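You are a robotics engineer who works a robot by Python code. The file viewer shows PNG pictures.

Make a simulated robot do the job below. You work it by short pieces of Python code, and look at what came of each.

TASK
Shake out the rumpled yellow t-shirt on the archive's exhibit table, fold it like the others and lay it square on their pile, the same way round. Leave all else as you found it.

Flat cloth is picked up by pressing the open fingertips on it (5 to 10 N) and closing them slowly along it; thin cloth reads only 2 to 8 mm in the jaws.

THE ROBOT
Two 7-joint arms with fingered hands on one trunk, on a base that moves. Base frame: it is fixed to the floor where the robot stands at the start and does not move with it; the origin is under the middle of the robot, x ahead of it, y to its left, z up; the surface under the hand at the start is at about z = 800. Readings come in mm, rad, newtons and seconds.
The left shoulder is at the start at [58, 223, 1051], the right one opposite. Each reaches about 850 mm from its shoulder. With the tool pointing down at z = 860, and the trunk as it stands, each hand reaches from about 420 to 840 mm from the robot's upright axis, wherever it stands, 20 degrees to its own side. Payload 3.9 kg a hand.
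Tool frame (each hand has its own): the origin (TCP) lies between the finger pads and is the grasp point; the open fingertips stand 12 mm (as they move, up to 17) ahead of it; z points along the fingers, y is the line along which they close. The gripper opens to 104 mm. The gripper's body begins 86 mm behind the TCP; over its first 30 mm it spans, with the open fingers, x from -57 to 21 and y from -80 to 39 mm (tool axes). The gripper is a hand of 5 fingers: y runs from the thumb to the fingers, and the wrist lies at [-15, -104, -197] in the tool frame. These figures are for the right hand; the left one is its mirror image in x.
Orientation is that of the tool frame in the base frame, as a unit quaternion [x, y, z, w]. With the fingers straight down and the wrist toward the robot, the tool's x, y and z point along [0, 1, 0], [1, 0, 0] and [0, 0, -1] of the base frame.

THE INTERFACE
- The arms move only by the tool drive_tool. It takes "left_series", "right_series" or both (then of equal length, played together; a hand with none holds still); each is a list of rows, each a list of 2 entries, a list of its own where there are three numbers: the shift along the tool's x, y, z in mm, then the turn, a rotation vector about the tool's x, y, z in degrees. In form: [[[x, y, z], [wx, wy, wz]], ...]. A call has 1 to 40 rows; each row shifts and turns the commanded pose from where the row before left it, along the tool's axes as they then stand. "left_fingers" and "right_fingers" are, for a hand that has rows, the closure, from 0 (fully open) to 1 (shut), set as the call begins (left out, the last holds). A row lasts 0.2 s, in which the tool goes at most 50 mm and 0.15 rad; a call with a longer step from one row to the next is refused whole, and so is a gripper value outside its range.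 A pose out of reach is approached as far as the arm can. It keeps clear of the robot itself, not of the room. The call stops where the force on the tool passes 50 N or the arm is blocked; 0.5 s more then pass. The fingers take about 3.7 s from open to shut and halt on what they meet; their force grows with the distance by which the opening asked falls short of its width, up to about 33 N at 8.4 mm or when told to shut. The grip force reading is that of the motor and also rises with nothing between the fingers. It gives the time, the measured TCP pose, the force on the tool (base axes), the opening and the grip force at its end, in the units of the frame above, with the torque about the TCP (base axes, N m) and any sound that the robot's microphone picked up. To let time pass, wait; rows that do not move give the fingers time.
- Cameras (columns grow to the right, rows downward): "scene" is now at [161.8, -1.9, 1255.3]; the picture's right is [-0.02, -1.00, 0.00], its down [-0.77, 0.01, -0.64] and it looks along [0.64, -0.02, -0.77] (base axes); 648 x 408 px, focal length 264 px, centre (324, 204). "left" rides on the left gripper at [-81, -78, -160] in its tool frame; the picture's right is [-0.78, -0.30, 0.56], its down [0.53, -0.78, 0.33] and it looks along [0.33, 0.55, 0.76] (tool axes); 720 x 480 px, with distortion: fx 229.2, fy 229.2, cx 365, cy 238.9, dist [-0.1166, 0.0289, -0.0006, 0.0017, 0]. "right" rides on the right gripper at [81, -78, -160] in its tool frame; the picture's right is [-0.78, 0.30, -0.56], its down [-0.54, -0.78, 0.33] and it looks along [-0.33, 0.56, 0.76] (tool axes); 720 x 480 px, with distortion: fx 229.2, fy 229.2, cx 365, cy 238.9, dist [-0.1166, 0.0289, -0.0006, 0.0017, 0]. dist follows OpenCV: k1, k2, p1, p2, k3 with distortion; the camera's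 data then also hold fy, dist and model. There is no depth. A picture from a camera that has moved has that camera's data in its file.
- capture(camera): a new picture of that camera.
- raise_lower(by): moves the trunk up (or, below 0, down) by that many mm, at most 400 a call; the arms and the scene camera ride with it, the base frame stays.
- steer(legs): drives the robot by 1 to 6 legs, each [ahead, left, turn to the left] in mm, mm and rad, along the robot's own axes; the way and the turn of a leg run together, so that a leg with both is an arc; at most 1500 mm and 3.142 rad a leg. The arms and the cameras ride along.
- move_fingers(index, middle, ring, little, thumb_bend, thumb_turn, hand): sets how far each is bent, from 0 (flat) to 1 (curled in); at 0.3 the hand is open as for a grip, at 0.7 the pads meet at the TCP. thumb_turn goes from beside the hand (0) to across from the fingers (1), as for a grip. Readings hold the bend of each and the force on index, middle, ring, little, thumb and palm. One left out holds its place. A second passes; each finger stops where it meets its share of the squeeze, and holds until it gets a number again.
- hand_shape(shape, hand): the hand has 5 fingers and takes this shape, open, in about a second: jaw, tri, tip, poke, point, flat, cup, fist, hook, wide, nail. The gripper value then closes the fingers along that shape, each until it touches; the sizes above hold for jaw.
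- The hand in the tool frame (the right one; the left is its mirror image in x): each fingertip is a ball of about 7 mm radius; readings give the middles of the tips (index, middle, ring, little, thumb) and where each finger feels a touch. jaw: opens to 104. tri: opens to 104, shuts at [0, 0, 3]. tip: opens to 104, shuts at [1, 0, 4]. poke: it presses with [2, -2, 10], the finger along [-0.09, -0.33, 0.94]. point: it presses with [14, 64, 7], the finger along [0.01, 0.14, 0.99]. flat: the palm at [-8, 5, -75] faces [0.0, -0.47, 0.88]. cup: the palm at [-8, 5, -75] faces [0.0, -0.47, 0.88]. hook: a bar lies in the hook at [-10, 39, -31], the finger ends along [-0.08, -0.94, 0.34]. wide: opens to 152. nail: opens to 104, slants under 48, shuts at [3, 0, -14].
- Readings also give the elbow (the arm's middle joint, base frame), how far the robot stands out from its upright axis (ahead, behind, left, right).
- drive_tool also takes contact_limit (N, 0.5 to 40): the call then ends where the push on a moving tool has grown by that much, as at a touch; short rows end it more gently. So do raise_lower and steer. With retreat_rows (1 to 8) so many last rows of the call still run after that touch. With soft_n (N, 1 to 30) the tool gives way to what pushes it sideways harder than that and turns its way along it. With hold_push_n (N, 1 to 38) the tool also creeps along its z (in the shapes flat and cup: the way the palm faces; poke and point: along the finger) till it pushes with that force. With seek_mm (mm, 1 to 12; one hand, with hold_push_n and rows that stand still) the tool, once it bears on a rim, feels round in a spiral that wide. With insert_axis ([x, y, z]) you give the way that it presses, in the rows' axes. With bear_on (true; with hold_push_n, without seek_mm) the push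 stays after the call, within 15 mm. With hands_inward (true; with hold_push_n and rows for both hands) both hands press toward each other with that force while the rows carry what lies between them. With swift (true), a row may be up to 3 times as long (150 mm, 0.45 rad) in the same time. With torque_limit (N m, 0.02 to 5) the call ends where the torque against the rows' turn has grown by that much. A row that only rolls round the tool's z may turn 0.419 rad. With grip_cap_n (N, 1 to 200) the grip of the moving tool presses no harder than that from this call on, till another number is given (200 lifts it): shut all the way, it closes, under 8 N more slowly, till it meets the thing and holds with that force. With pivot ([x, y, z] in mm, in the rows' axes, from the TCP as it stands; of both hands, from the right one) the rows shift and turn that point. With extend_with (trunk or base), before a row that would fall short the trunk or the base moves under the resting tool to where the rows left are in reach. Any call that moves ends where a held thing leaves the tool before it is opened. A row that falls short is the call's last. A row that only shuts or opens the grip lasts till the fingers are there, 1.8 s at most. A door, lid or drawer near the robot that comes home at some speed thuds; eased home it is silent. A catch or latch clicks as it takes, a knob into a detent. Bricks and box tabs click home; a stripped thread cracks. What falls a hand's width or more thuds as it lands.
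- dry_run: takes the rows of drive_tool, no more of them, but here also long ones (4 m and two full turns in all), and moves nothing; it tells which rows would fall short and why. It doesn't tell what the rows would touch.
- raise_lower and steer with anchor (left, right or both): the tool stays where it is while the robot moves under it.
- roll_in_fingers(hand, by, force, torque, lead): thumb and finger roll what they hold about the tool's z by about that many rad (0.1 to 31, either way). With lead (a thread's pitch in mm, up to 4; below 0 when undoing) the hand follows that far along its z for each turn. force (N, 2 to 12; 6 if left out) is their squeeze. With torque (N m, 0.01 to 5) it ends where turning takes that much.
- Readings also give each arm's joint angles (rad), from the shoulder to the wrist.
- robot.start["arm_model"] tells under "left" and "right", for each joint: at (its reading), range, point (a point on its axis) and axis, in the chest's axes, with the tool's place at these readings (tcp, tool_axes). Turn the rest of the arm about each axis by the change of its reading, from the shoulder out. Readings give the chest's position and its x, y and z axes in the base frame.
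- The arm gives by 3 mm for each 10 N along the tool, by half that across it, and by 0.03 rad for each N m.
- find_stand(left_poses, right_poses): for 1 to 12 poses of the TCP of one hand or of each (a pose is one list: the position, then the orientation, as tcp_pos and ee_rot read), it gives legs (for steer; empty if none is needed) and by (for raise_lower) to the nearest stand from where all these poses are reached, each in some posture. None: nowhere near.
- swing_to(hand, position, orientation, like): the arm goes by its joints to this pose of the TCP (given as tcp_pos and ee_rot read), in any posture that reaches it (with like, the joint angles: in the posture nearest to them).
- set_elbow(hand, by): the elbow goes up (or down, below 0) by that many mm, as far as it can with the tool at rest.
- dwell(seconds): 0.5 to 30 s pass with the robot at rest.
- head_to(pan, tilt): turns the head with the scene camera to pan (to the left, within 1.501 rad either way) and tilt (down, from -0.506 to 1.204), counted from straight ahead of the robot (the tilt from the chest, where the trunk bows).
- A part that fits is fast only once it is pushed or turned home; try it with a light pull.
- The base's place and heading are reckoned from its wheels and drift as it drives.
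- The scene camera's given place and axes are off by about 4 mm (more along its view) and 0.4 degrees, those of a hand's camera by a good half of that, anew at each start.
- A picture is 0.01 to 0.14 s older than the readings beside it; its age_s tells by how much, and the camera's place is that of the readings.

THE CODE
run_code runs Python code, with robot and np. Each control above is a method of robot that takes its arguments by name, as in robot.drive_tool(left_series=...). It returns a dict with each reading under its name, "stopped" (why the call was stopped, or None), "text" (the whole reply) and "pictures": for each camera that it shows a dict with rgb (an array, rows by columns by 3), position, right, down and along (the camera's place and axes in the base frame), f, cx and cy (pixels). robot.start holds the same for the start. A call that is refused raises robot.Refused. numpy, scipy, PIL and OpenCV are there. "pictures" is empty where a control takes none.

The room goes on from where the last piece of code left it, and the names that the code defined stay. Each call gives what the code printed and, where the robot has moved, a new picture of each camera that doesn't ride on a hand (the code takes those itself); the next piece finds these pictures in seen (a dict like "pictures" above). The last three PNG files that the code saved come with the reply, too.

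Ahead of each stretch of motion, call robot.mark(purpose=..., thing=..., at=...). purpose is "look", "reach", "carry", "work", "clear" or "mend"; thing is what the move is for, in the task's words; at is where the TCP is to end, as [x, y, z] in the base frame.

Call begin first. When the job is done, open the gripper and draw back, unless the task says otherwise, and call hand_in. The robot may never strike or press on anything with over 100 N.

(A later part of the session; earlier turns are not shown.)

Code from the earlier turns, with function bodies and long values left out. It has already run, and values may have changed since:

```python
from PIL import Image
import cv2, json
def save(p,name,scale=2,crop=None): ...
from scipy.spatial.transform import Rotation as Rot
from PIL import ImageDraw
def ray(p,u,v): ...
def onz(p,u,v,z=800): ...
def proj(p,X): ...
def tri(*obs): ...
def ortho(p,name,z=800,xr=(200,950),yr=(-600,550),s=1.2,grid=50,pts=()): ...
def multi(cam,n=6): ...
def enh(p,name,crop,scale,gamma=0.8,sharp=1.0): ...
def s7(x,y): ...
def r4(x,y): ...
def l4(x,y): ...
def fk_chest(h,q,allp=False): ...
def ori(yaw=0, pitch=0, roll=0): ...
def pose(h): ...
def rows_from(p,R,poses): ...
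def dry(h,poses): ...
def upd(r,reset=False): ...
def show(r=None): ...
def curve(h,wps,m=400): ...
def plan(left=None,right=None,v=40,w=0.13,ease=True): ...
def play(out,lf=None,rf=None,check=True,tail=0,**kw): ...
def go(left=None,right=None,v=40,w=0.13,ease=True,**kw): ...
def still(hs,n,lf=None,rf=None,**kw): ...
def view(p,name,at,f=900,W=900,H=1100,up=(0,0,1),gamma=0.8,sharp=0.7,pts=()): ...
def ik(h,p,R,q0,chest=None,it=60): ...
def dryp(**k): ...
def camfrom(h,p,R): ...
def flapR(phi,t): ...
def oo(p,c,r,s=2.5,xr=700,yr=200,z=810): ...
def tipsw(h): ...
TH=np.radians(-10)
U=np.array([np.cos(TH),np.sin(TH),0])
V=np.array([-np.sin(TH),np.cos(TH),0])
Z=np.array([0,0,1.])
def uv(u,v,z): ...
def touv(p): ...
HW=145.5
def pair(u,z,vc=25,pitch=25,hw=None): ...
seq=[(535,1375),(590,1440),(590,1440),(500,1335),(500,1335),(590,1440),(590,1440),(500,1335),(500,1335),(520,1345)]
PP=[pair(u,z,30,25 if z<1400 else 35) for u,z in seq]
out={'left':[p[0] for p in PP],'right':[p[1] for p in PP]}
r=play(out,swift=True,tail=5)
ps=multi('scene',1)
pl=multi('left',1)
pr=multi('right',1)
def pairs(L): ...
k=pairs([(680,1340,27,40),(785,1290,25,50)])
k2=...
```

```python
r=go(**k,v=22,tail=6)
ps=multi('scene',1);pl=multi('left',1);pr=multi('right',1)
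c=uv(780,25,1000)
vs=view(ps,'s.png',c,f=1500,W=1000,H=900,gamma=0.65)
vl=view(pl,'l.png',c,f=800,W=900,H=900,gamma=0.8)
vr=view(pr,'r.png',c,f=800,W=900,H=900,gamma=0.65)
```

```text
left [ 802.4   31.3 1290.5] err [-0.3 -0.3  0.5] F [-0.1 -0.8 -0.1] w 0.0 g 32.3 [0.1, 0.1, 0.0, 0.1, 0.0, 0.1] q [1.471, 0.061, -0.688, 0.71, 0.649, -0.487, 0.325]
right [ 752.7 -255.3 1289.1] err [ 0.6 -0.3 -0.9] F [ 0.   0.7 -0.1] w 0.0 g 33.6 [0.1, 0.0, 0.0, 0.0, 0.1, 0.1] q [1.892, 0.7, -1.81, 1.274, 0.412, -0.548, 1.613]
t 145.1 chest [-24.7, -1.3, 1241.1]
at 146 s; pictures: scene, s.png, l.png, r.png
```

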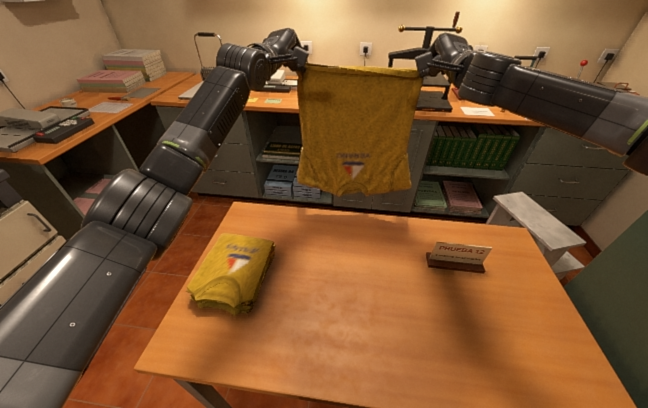

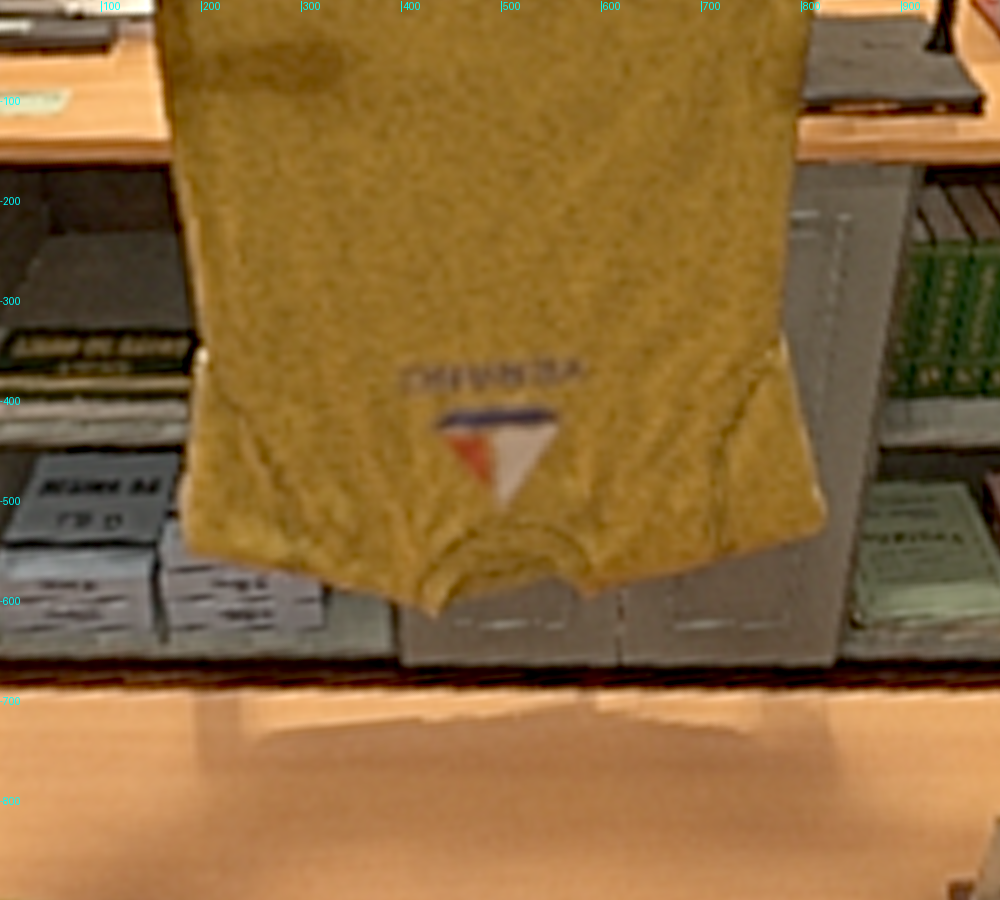

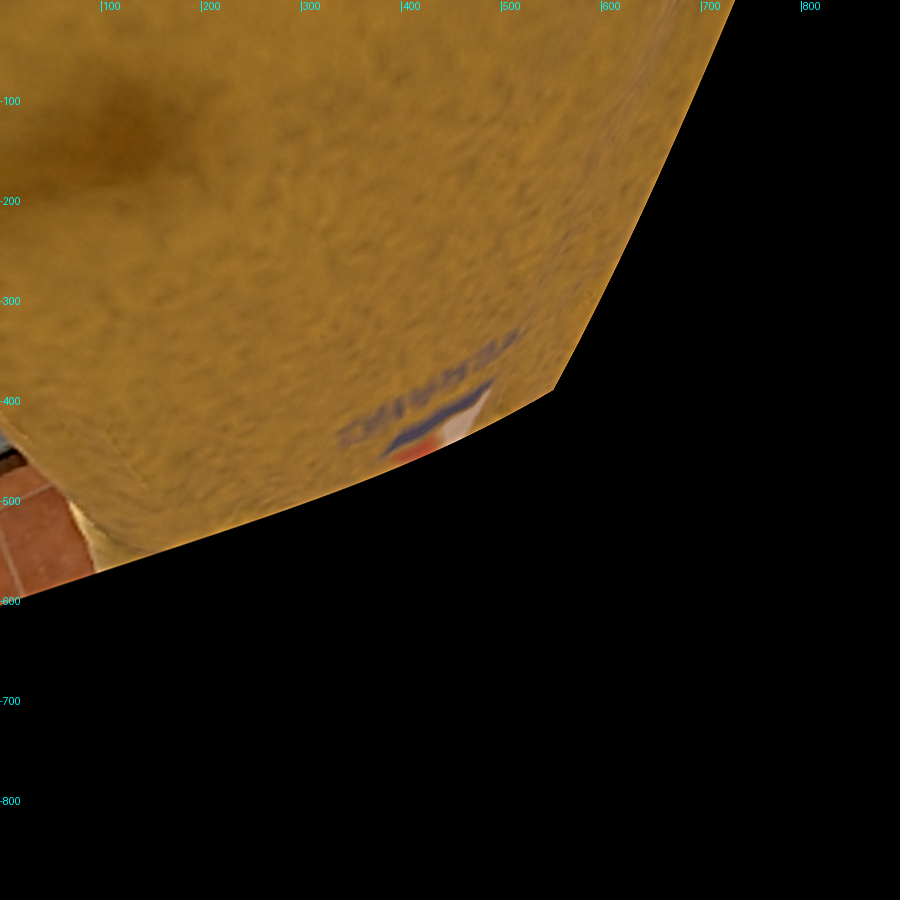

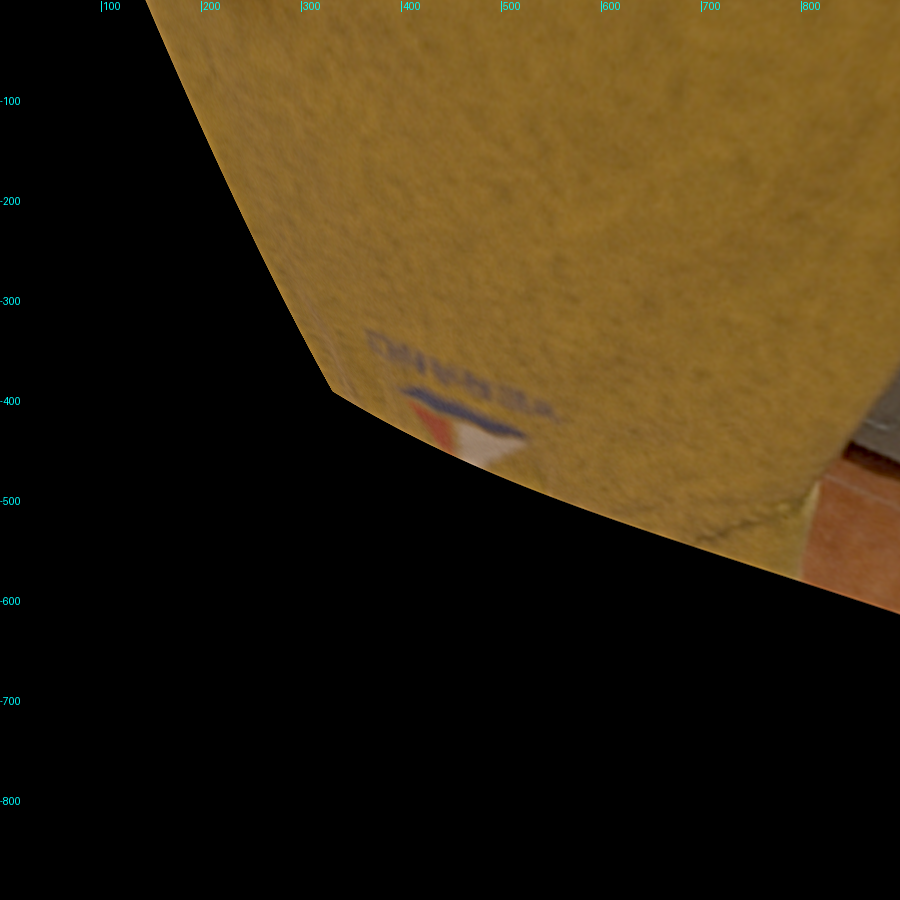

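```python
k=pairs([(776,1238,25,50),(735,1192,25,50),(655,1118,25,48),(520,988,25,43),(400,876,25,38),(335,829,25,35)])
print(dryp(**k,v=28)); r=go(**k,v=28,tail=1)
print(tipsw('left')[-1],tipsw('right')[-1])
ps=multi('scene',3);pl=multi('left',2);pr=multi('right',2)
def orthouv(p,name,z=805,ur=(260,830),vr=(-300,470),s=1.7,grid=50,pts=(),gamma=0.8,sharp=0.6):
    H=int((ur[1]-ur[0])*s);W=int((vr[1]-vr[0])*s)
    us=ur[1]-(np.arange(H)+.5)/s; vs_=vr[1]-(np.arange(W)+.5)/s
    X=us[:,None,None]*U+vs_[None,:,None]*V+z*Z
    q=proj(p,X).astype(np.float32)
    im=cv2.remap(np.asarray(p['rgb']).astype(np.float32),q[...,0]-.5,q[...,1]-.5,cv2.INTER_CUBIC)
    im=im+sharp*(im-cv2.GaussianBlur(im,(0,0),2.5*s))
    im=Image.fromarray(((np.clip(im,0,255)/255)**gamma*255).astype(np.uint8)); d=ImageDraw.Draw(im,'RGBA')
    for x in range(int(np.ceil(ur[0]/grid))*grid,ur[1],grid):
        r=(ur[1]-x)*s; d.line([(0,r),(W,r)],fill=(255,255,255,60 if x%100==0 else 28)); d.text((2,r-11),str(x),fill=(0,0,255,255))
    for y in range(int(np.ceil(vr[0]/grid))*grid,vr[1],grid):
        c=(vr[1]-y)*s; d.line([(c,0),(c,H)],fill=(255,255,255,60 if y%100==0 else 28)); d.text((c+2,2),str(y),fill=(0,255,255,255))
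    for q in pts:
        r=(ur[1]-q[0])*s;c=(vr[1]-q[1])*s; d.ellipse([c-4,r-4,c+4,r+4],outline=(255,0,0,255))
    im.save(name)
    def back(c,r):
        w=proj(p,uv(ur[1]-r/s,vr[1]-c/s,z)); return (p,float(w[0]),float(w[1]))
    return back
orthouv(ps,'s.png'); save(pl,'l.png',1.6); save(pr,'r.png',1.6)
```

```text
(24, ['every row is in reach', ('left', [-0.35, 0.48, -0.41, 2.06, -0.22, -0.29, 0.72], np.float64(0.0)), ('right', [0.75, 0.91, -2.1, 2.17, -0.92, -1.53, 2.26], np.float64(0.0))])
left [359.6 109.4 829. ] err [ 0.1 -0.3  0. ] F [-0.2 -0.5  0. ] w 0.0 g 33.1 [0.1, 0.0, 0.1, 0.0, 0.1, 0.0] q [-0.351, 0.464, -0.401, 2.058, -0.188, -0.3, 0.684]
right [ 307.9 -177.5  828.6] err [-1.1 -0.7 -0.4] F [0.2 0.5 0.2] w 0.0 g 32.9 [0.1, 0.1, 0.1, 0.1, 0.0, 0.0] q [0.764, 0.916, -2.11, 2.173, -0.906, -1.525, 2.265]
t 153.2 chest [-29.4, -0.6, 1240.2]
[354.8 108.5 823. ] [ 304.6 -175.5  824.1]
at 156 s; pictures: scene, s.png, l.png, r.png
```

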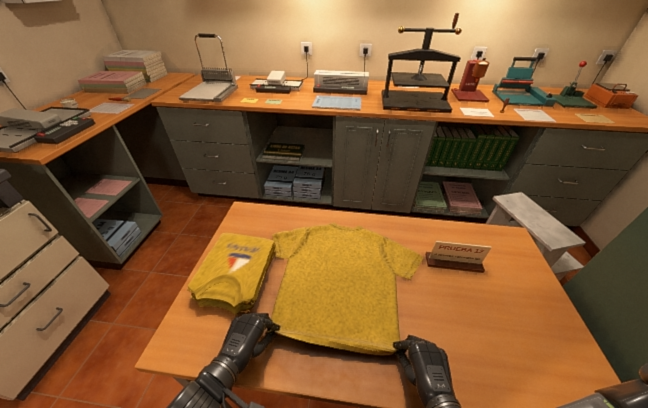

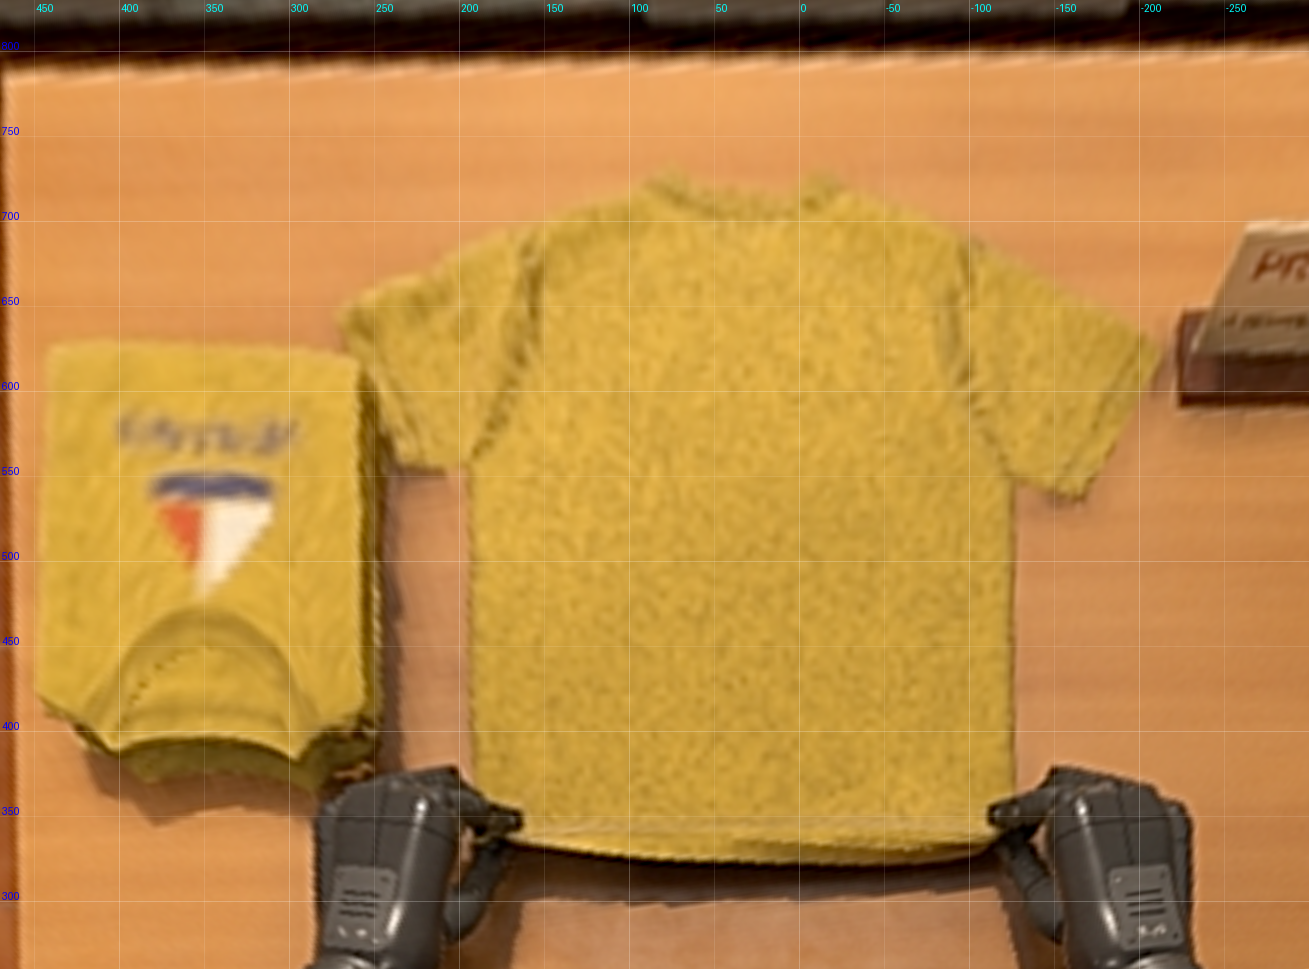

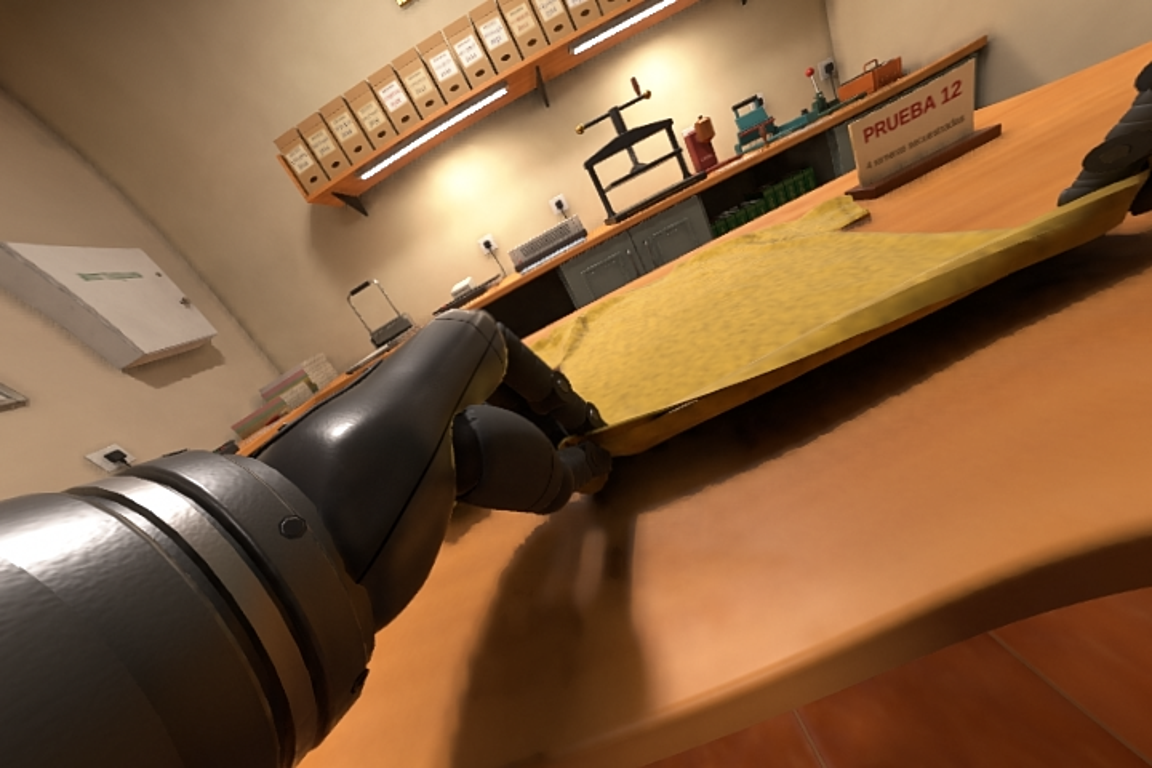

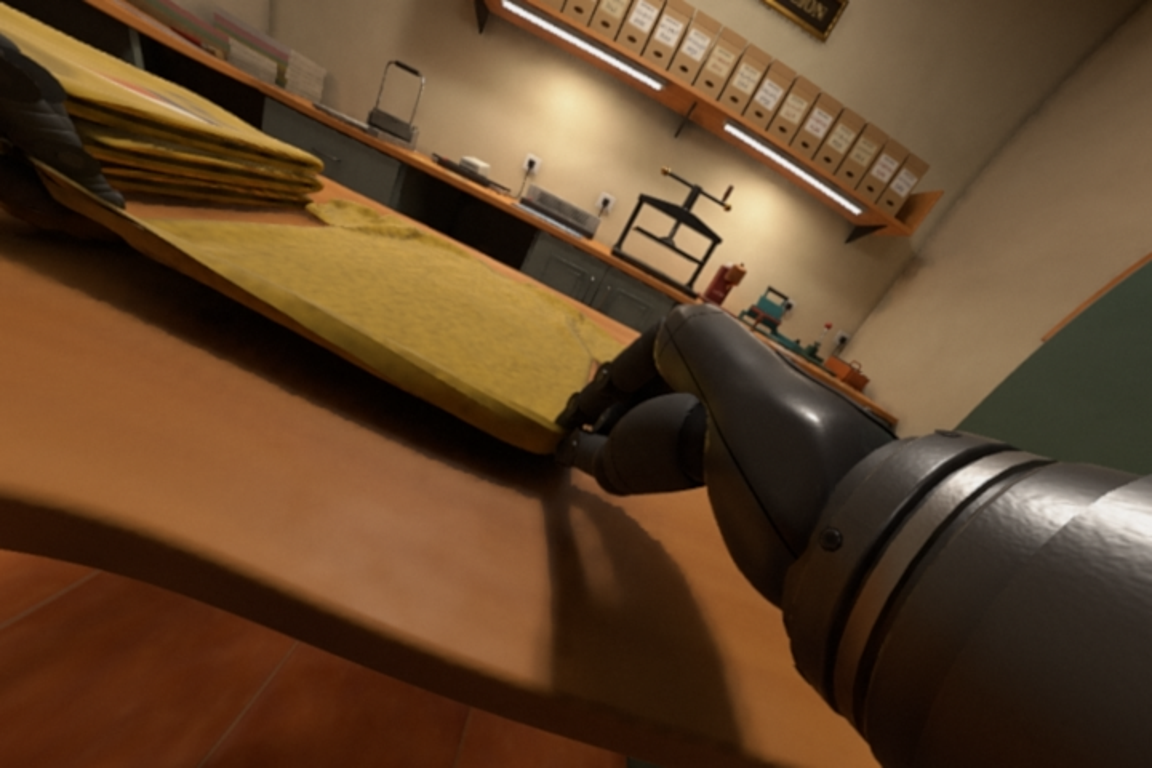

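```python
robot.mark(purpose='clear',thing='hem of the yellow t-shirt',at=uv(295,175,900).tolist())
r=go(**pairs([(333,826,25,30)]),ease=False)
r=still(['left','right'],1,lf=0.78,rf=0.78)
k=dict(left=[(uv(305,174,832),ori(-20,28,-12)),(uv(300,200,930),ori(-35,15,-5))],right=[(uv(305,-124,832),ori(0,28,12)),(uv(300,-140,930),ori(20,15,5))],v=25)
print(dryp(**k)); r=go(**k,lf=0.65,rf=0.65)
ps=multi('scene',4);pl=multi('left',3);pr=multi('right',3)
bs=orthouv(ps,'s.png'); bl=orthouv(pl,'l.png'); br=orthouv(pr,'r.png')
def PQ(p,R): return list(map(float,p))+Rot.from_matrix(R).as_quat().tolist()
Lp=[PQ(uv(635,250,811),ori(-85)),PQ(uv(635,-4,825),ori(-85)),PQ(uv(340,-115,811),ori(-100)),PQ(uv(340,5,820),ori(-100,30))]
Rp=[PQ(uv(340,182,811),ori(80)),PQ(uv(340,66,820),ori(80,30)),PQ(uv(578,-175,811),ori(45)),PQ(uv(578,61,830),ori(75))]
print(robot.find_stand(left_poses=Lp,right_poses=Rp)['text'])
```

```text
left [357.6 109.8 825.8] err [ 0.1 -0.3 -0.2] F [ 0.2 -0.5  0.1] w 0.0 g 33.0 [0.1, 0.0, 0.1, 0.0, 0.0, 0.0] q [-0.288, 0.543, -0.468, 2.084, -0.138, -0.421, 0.719]
right [ 306.1 -176.4  825.7] err [-0.9  0.1 -0.3] F [0.1 0.5 0.2] w 0.0 g 33.4 [0.1, 0.0, 0.0, 0.0, 0.0, 0.0] q [0.798, 0.944, -2.103, 2.21, -0.817, -1.45, 2.244]
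t 156.5 chest [-29.3, -0.4, 1240.6]
left [357.5 109.7 825.9] err [-0.  -0.4 -0.1] F [0.2 0.  0.2] w 22.9 g 0.2 [0.1, 0.0, 0.0, 0.1, 0.0, 0.0] q [-0.288, 0.543, -0.468, 2.084, -0.138, -0.421, 0.719]
right [ 305.8 -176.7  826.1] err [-1.2 -0.2  0.1] F [0.  0.1 0.4] w 22.6 g 0.1 [0.0, 0.0, 0.0, 0.0, 0.1, 0.1] q [0.799, 0.946, -2.103, 2.211, -0.819, -1.45, 2.243]
t 158.1 chest [-29.4, -0.5, 1240.6]
(7, ['right hand would fall short: row 6, 7 (row 6: joint 4 at its end (1 is at the shoulder); short by 30.0 mm and 0.087 rad; the last pose is in reach with the trunk moved by -350.0 mm; with extend_with the robot looks for a place fro', ('left', [0.15, 1.07, -0.64, 2.41, 0.54, -0.81, 0.58], np.float64(0.0)), ('right', [1.31, 1.4, -2.19, 2.51, -0.25, -0.9, 1.61], np.float64(0.212))])
DRY: right hand would fall short: row 6, 7 (row 6: joint 4 at its end (1 is at the shoulder); short by 30.0 mm and 0.087 rad; the last pose is in reach with the trunk moved by -350.0 mm; with extend_with the robot looks for a place from which the rows are in reach)
left fingertips at the last pose, as now bent (base frame): [[343.0, 129.0, 932.0], [352.0, 142.0, 930.0], [361.0, 156.0, 932.0], [369.0, 171.0, 943.0], [315.0, 154.0, 922.0]]
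right fingertips at the last pose, as now bent (base frame): [[286.0, -179.0, 931.0], [292.0, -194.0, 930.0], [297.0, -211.0, 932.0], [301.0, -226.0, 944.0], [253.0, -196.0, 922.0]]
Traceback (most recent call last):
  File "code50", line 6, in <module>
    print(dryp(**k)); r=go(**k,lf=0.65,rf=0.65)
                        ~~^^^^^^^^^^^^^^^^^^^^^
  File "code6", line 59, in go
    r=play(plan(left,right,v,w,ease),**kw); show(r); return r
  File "code6", line 50, in play
    if not t.startswith('every'): print('DRY:',t); raise RuntimeError('not in reach')
                                                   ^^^^^^^^^^^^^^^^^^^^^^^^^^^^^^^^^^
RuntimeError: not in reach
at 158 s; pictures: scene
```

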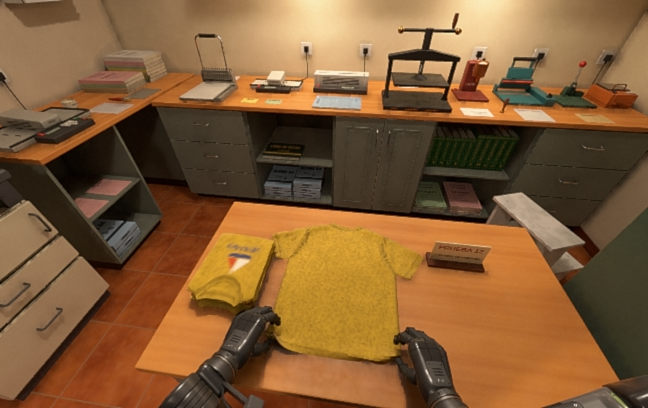

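```python
k=dict(left=[(uv(308,174,832),ori(-20,28,-12)),(uv(315,215,930),ori(-45,10,-5))],right=[(uv(308,-124,832),ori(2,26,12)),(uv(330,-130,930),ori(45,10,5))],v=25)
print(dryp(**k)); r=go(**k,lf=0.65,rf=0.65)
ps=multi('scene',4);pl=multi('left',3);pr=multi('right',3)
bs=orthouv(ps,'s.png'); bl=orthouv(pl,'l.png'); br=orthouv(pr,'r.png')
def PQ(p,R): return list(map(float,p))+Rot.from_matrix(R).as_quat().tolist()
Lp=[PQ(uv(635,250,811),ori(-85)),PQ(uv(635,-4,825),ori(-85)),PQ(uv(340,-115,811),ori(-100)),PQ(uv(340,5,820),ori(-100,30))]
Rp=[PQ(uv(340,182,811),ori(80)),PQ(uv(340,66,820),ori(80,30)),PQ(uv(578,-175,811),ori(45)),PQ(uv(578,61,830),ori(75))]
print(robot.find_stand(left_poses=Lp,right_poses=Rp)['text'])
```

```text
(9, ['every row is in reach', ('left', [0.48, 1.15, -0.86, 2.27, 0.95, -0.75, 0.28], np.float64(0.0)), ('right', [1.92, 1.29, -2.57, 2.39, 0.41, -0.34, 1.0], np.float64(0.0))])
left [346.9 157.2 930.3] err [-0.6  0.2  0.3] F [-0.2  0.2 -0.3] w 35.9 g 0.1 [0.0, 0.0, 0.0, 0.0, 0.0, 0.0] q [0.445, 1.148, -0.826, 2.286, 0.949, -0.756, 0.271]
right [ 301.2 -185.2  929.7] err [-1.2  0.1 -0.3] F [ 0.  -0.1  0.1] w 34.6 g 0.1 [0.1, 0.1, 0.0, 0.0, 0.0, 0.1] q [1.651, 1.375, -2.262, 2.4, 0.6, -0.393, 0.756]
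t 161.2 chest [-28.7, -0.2, 1241.1]
legs: [[225.0, 0.0, 0.0]]
by: 0.0
at 161 s; pictures: scene, s.png, l.png, r.png
```

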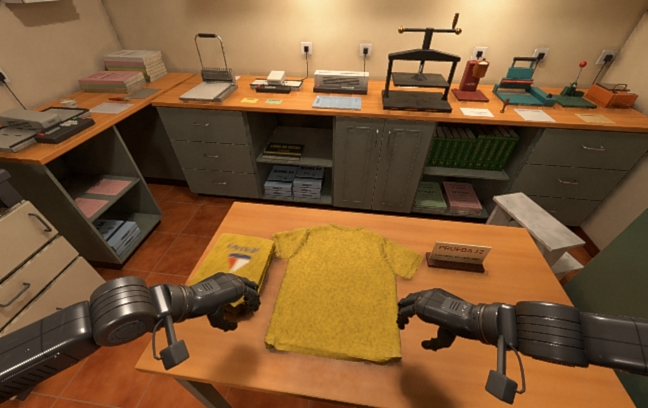

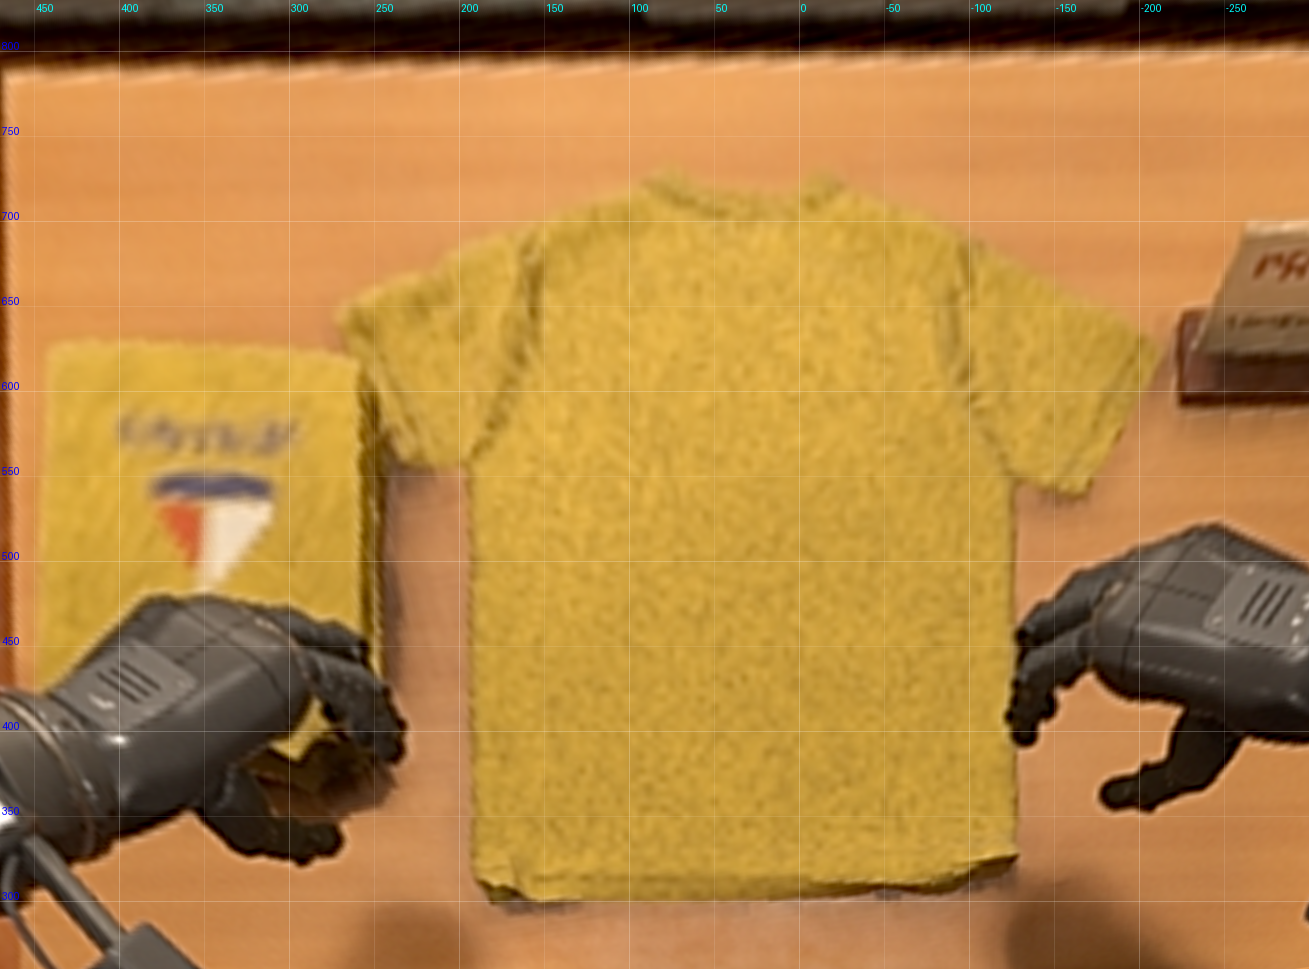

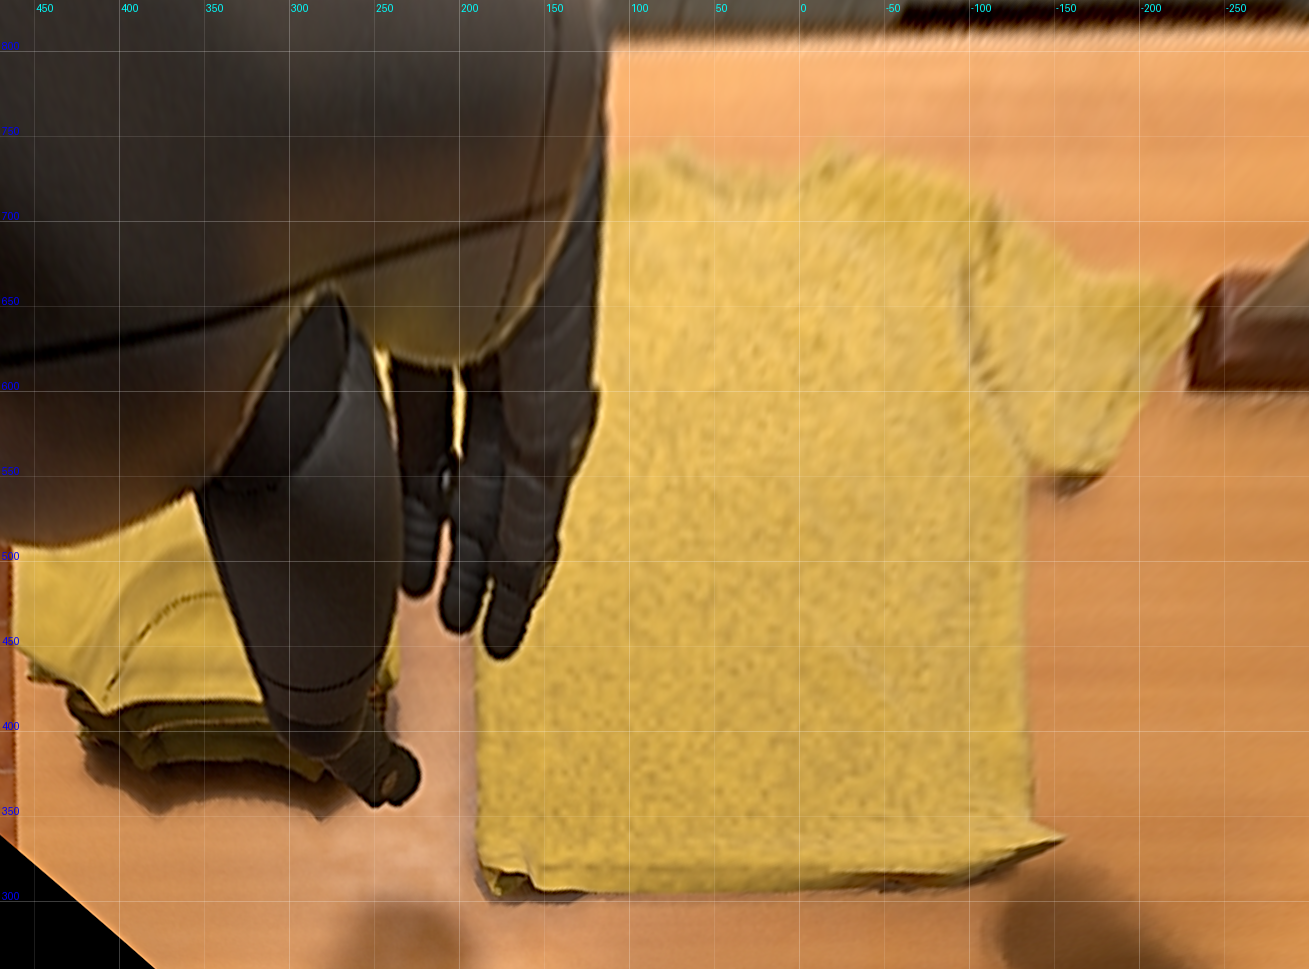

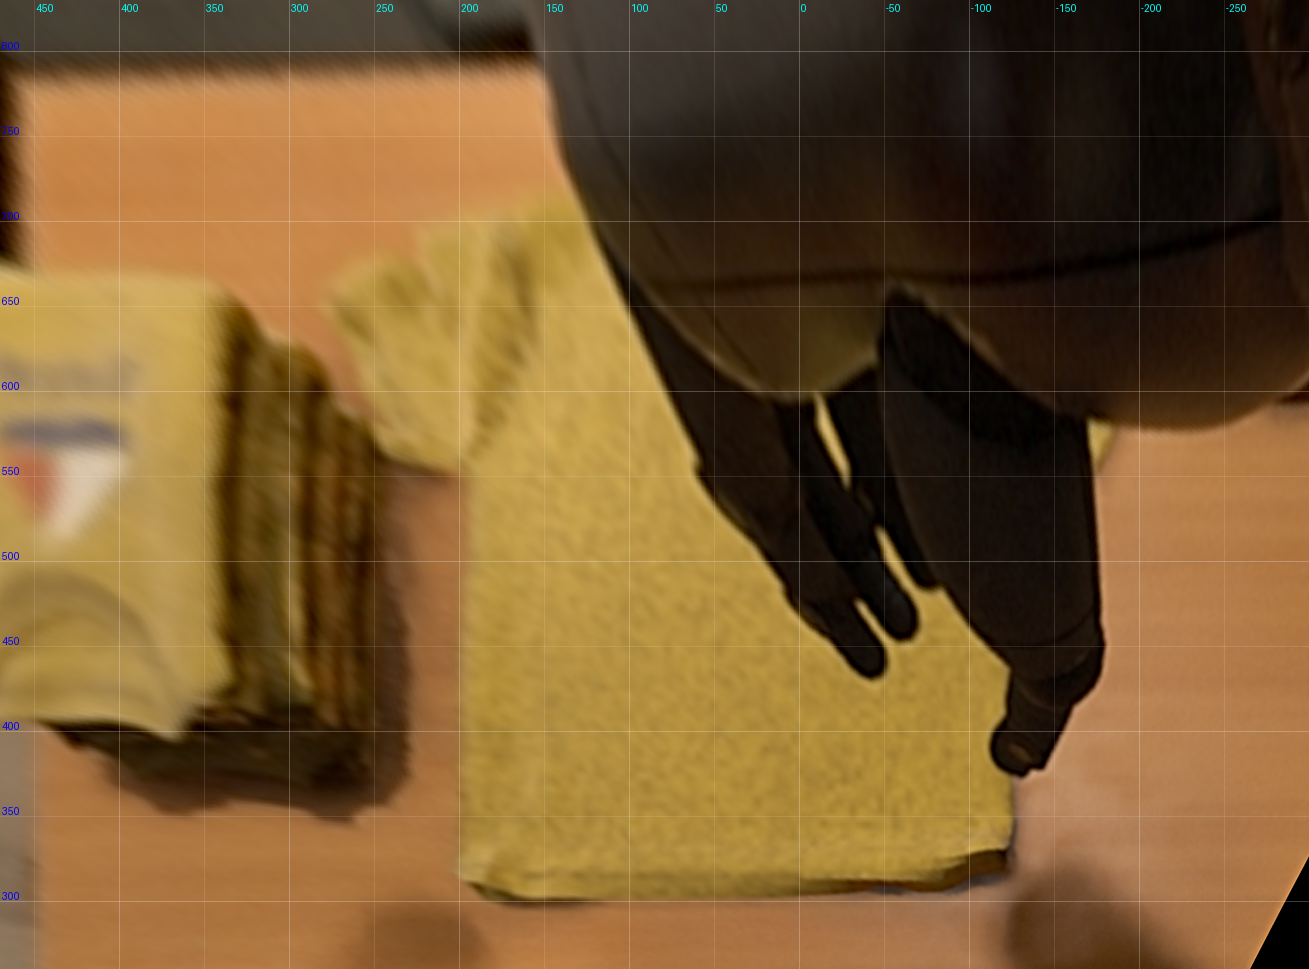

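```python
import re
def hint(h,p,R):
    t=dry(h,[(p,R)])
    return 'ok' if t.startswith('every') else re.sub(r'with extend_with.*','',t[t.find('(row'):])[:200]
for yaw,pit in [(-85,0),(-70,0),(-60,0),(-50,0),(-70,15)]:
    print('L far',yaw,pit,hint('left',uv(630,250,811),ori(yaw,pit)),'||',hint('left',uv(630,-4,825),ori(yaw,pit)))
for yaw in (80,60): print('R near',yaw,hint('right',uv(322,182,811),ori(yaw)),'||',hint('right',uv(322,66,820),ori(yaw,30)))
for yaw in (45,60,75): print('R far',yaw,hint('right',uv(578,-175,811),ori(yaw)),'||',hint('right',uv(578,63,830),ori(yaw)))
for yaw in (-100,-80): print('L near',yaw,hint('left',uv(335,-115,811),ori(yaw)),'||',hint('left',uv(335,5,820),ori(yaw,30)))
```

```text
L far -85 0 (row 1: the arm is stretched; short by 58.0 mm and 0.122 rad; the last pose is in reach with the trunk moved by -250.0 mm;  || (row 1: the arm is stretched; short by 56.0 mm and 0.105 rad; the last pose is in reach with the trunk moved by -250.0 mm; 
L far -70 0 (row 1: the arm is stretched; short by 38.0 mm and 0.052 rad; the last pose is in reach with the trunk moved by -200.0 mm;  || (row 1: the arm is stretched; short by 36.0 mm and 0.035 rad; the last pose is in reach with the trunk moved by -200.0 mm; 
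L far -60 0 (row 1: the arm is stretched; short by 24.0 mm and 0.017 rad; the last pose is in reach with the trunk moved by -150.0 mm;  || (row 1: the arm is stretched; short by 24.0 mm and 0.017 rad; the last pose is in reach with the trunk moved by -200.0 mm; 
L far -50 0 (row 1: the arm is stretched; short by 9.0 mm and 0.0 rad; the last pose is in reach with the trunk moved by -150.0 mm;  || (row 1: the arm is stretched; short by 13.0 mm and 0.0 rad; the last pose is in reach with the trunk moved by -150.0 mm; 
L far -70 15 (row 1: the arm is stretched; short by 38.0 mm and 0.052 rad; the last pose is in reach with the trunk moved by -200.0 mm;  || (row 1: the arm is stretched; short by 21.0 mm and 0.017 rad; the last pose is in reach with the trunk moved by -150.0 mm; 
R near 80 ok || ok
R near 60 ok || ok
R far 45 ok || ok
R far 60 ok || ok
R far 75 ok || ok
L near -100 ok || ok
L near -80 ok || ok
at 161 s; pictures: scene
```

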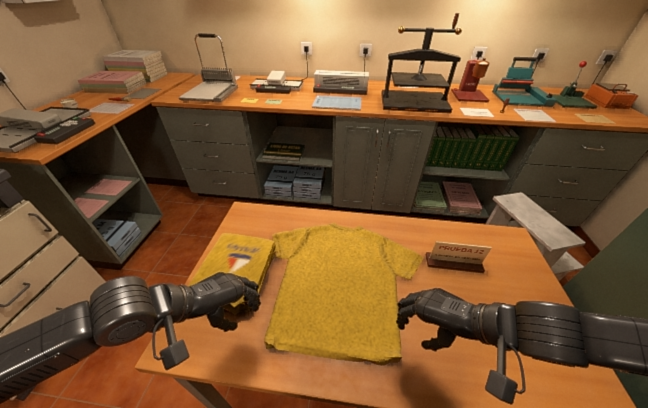

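```python
robot.mark(purpose='reach',thing='right sleeve and hem corner of the yellow t-shirt',at=uv(575,-172,880).tolist())
k=dict(left=[(uv(325,60,925),ori(-75,5,0)),(uv(335,-112,870),ori(-100,0,0))],right=[(uv(480,-150,935),ori(48,5,5)),(uv(572,-168,880),ori(50,0,4))],v=35)
print(dryp(**k)); r=go(**k,lf=0.66,rf=0.62)
psF=ps;plF=pl;prF=pr
pl=multi('left',3);pr=multi('right',3)
bl=orthouv(pl,'l.png',z=805,ur=(280,420),vr=(-190,-10),s=6,grid=10); br=orthouv(pr,'r.png',z=805,ur=(510,720),vr=(-260,-30),s=4.5,grid=10)
vl=view(pl,'l2.png',uv(335,-115,810),f=1200,W=800,H=700,gamma=0.6)
```

```text
(10, ['every row is in reach', ('left', [0.88, 0.06, -1.32, 1.56, 1.12, -1.13, -0.43], np.float64(0.0)), ('right', [1.52, 0.84, -2.04, 1.3, 2.28, -0.57, -0.85], np.float64(0.0))])
left [ 310.9 -169.5  870.1] err [ 0.4 -1.   0.1] F [-0.1 -0.1  0. ] w 34.8 g 0.0 [0.0, 0.0, 0.0, 0.0, 0.1, 0.0] q [0.873, 0.061, -1.314, 1.58, 1.105, -1.133, -0.415]
right [ 533.4 -265.7  879.7] err [-0.7 -0.9 -0.3] F [-0.1 -0.1  0.2] w 38.1 g 0.0 [0.0, 0.0, 0.0, 0.0, 0.0, 0.0] q [1.435, 0.883, -1.887, 1.323, 2.122, -0.621, -0.754]
t 164.4 chest [-26.5, -2.4, 1241.5]
at 164 s; pictures: scene, l.png, r.png, l2.png
```

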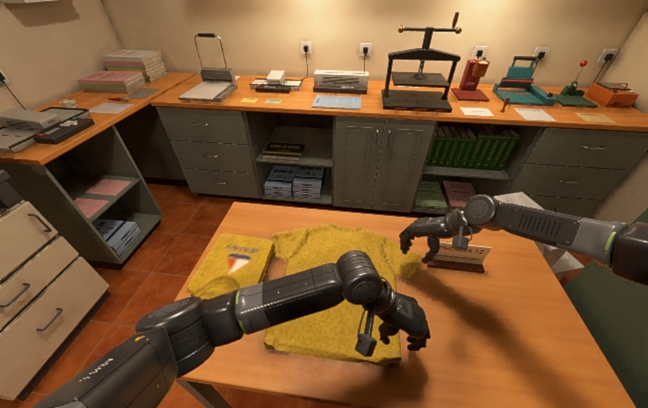

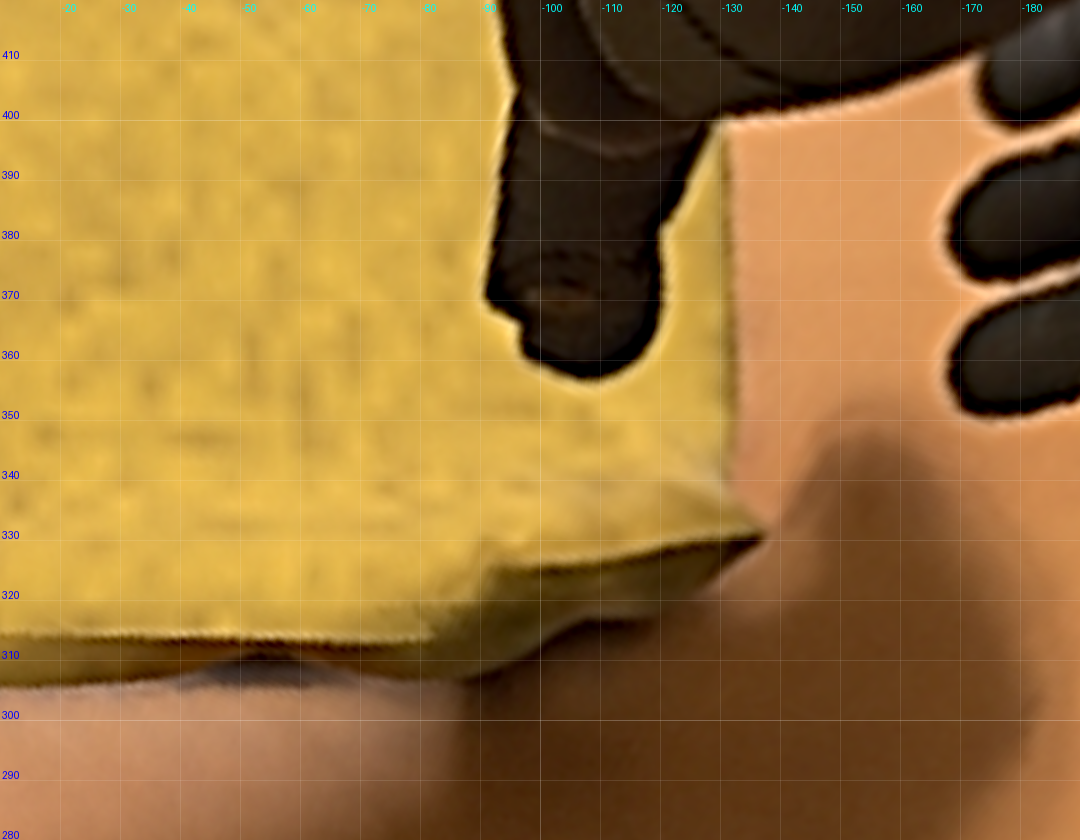

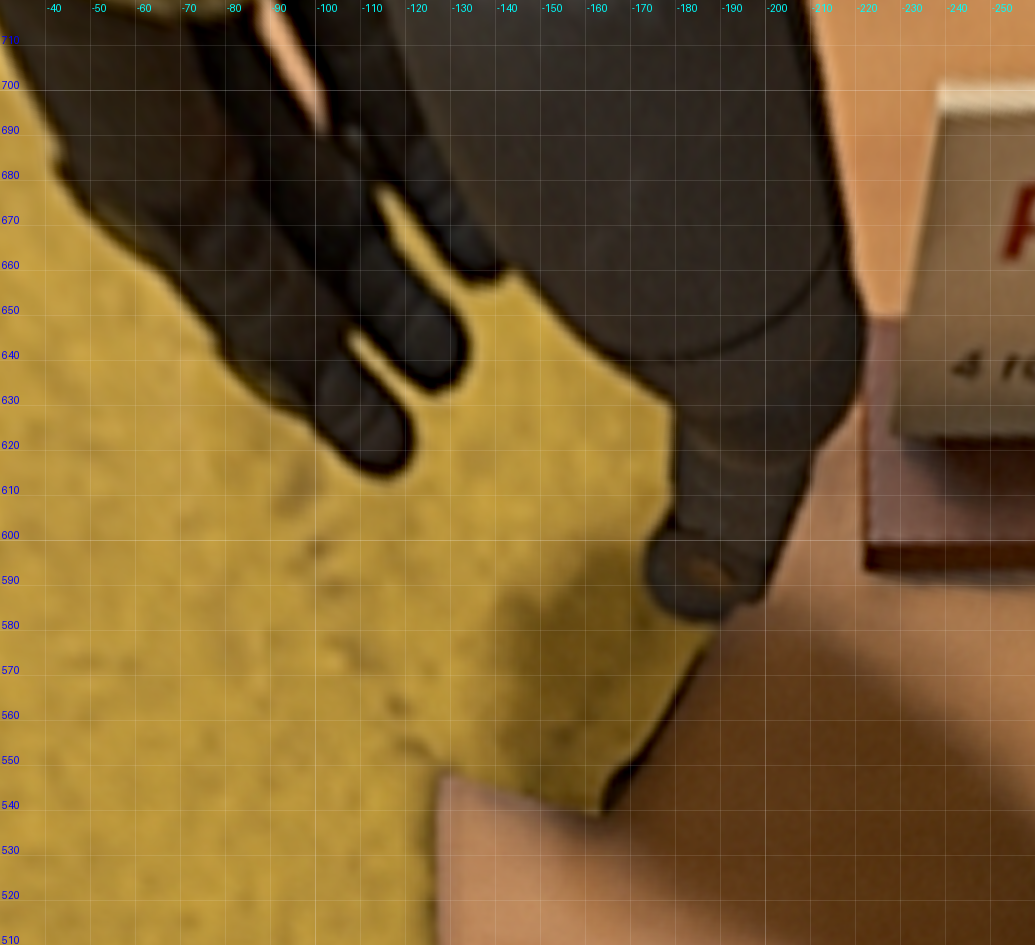

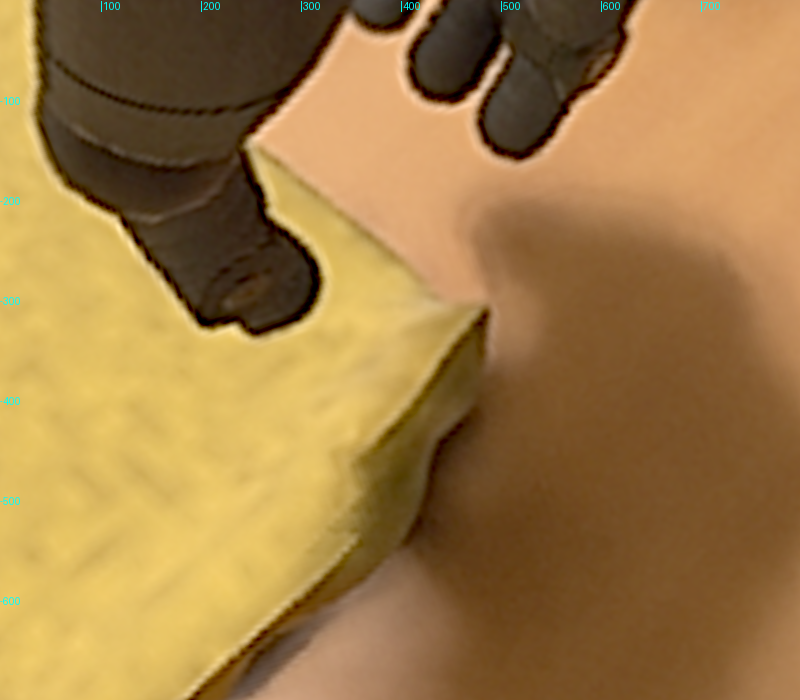

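```python
RL=ori(-100,0,0); RR=ori(50,0,3)
r=go(left=[(uv(342,-118,826),RL)],right=[(uv(576,-174,826),RR)],v=18,lf=0.73,rf=0.70)
r=go(left=[(uv(342,-118,808),RL)],right=[(uv(576,-174,808),RR)],v=3,ease=False,contact_limit=4)
r=still(['left','right'],3,hold_push_n=6)
for h in ('left','right'): print(np.array([touv(t) for t in tipsw(h)]))
pl=multi('left',2);pr=multi('right',2)
vl=view(pl,'l.png',uv(342,-115,810),f=1200,W=800,H=700,gamma=0.6)
vr=view(pr,'r.png',uv(580,-174,820),f=800,W=900,H=800,gamma=0.6)
```

```text
left [ 316.1 -176.3  826.3] err [-0.2 -0.7  0.3] F [-0.3  0.1  0.1] w 27.0 g 0.1 [0.0, 0.1, 0.0, 0.0, 0.0, 0.0] q [0.822, 0.031, -1.342, 1.452, 1.093, -1.052, -0.51]
right [ 535.6 -272.1  825.4] err [-1.4 -0.7 -0.6] F [ 0.1 -0.2  0.1] w 28.9 g 0.0 [0.0, 0.0, 0.0, 0.0, 0.0, 0.0] q [1.288, 0.831, -1.822, 1.204, 2.142, -0.579, -0.873]
t 165.6 chest [-26.5, -2.4, 1241.5]
STOPPED stopped in row 7 (right hand): the force on the tool changed by as much as was asked; the commanded pose now lies on the row's line, as far along as the tool got
left [ 316.  -176.7  813.1] err [0. 0. 0.] F [-0.2 -0.2  1.1] w 28.2 g 0.1 [0.0, 0.0, 0.0, 0.0, 0.0, 0.1] q [0.805, 0.026, -1.351, 1.421, 1.089, -1.03, -0.534]
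right [ 536.7 -271.5  813.6] err [0. 0. 0.] F [ 0.1 -0.1  2.2] w 29.8 g 0.1 [0.0, 0.0, 0.1, 0.1, 0.0, 0.0] q [1.267, 0.81, -1.829, 1.168, 2.178, -0.565, -0.916]
t 167.6 chest [-26.8, -2.3, 1241.4]
left [ 316.4 -177.   812.5] err [0. 0. 0.] F [-0.5  0.2  5.9] w 28.8 g 0.0 [0.0, 0.0, 0.0, 0.1, 0.1, 0.1] q [0.805, 0.023, -1.351, 1.412, 1.091, -1.028, -0.539]
right [ 536.2 -272.   813. ] err [0. 0. 0.] F [ 0.1 -0.1  4.8] w 30.4 g 0.1 [0.0, 0.0, 0.1, 0.1, 0.0, 0.1] q [1.262, 0.81, -1.824, 1.164, 2.182, -0.564, -0.923]
t 168.5 chest [-27.6, -1.8, 1241.5]
[[ 336.4 -140.4  808.7]
 [ 353.3 -139.9  808.9]
 [ 369.2 -140.6  812.3]
 [ 385.5 -143.2  824.1]
 [ 342.5  -97.9  809.4]]
[[ 580.9 -153.2  810. ]
 [ 596.8 -160.3  810.5]
 [ 610.8 -168.1  811.4]
 [ 625.3 -174.4  823.9]
 [ 563.7 -194.   810.4]]
at 169 s; pictures: scene, l.png, r.png
```

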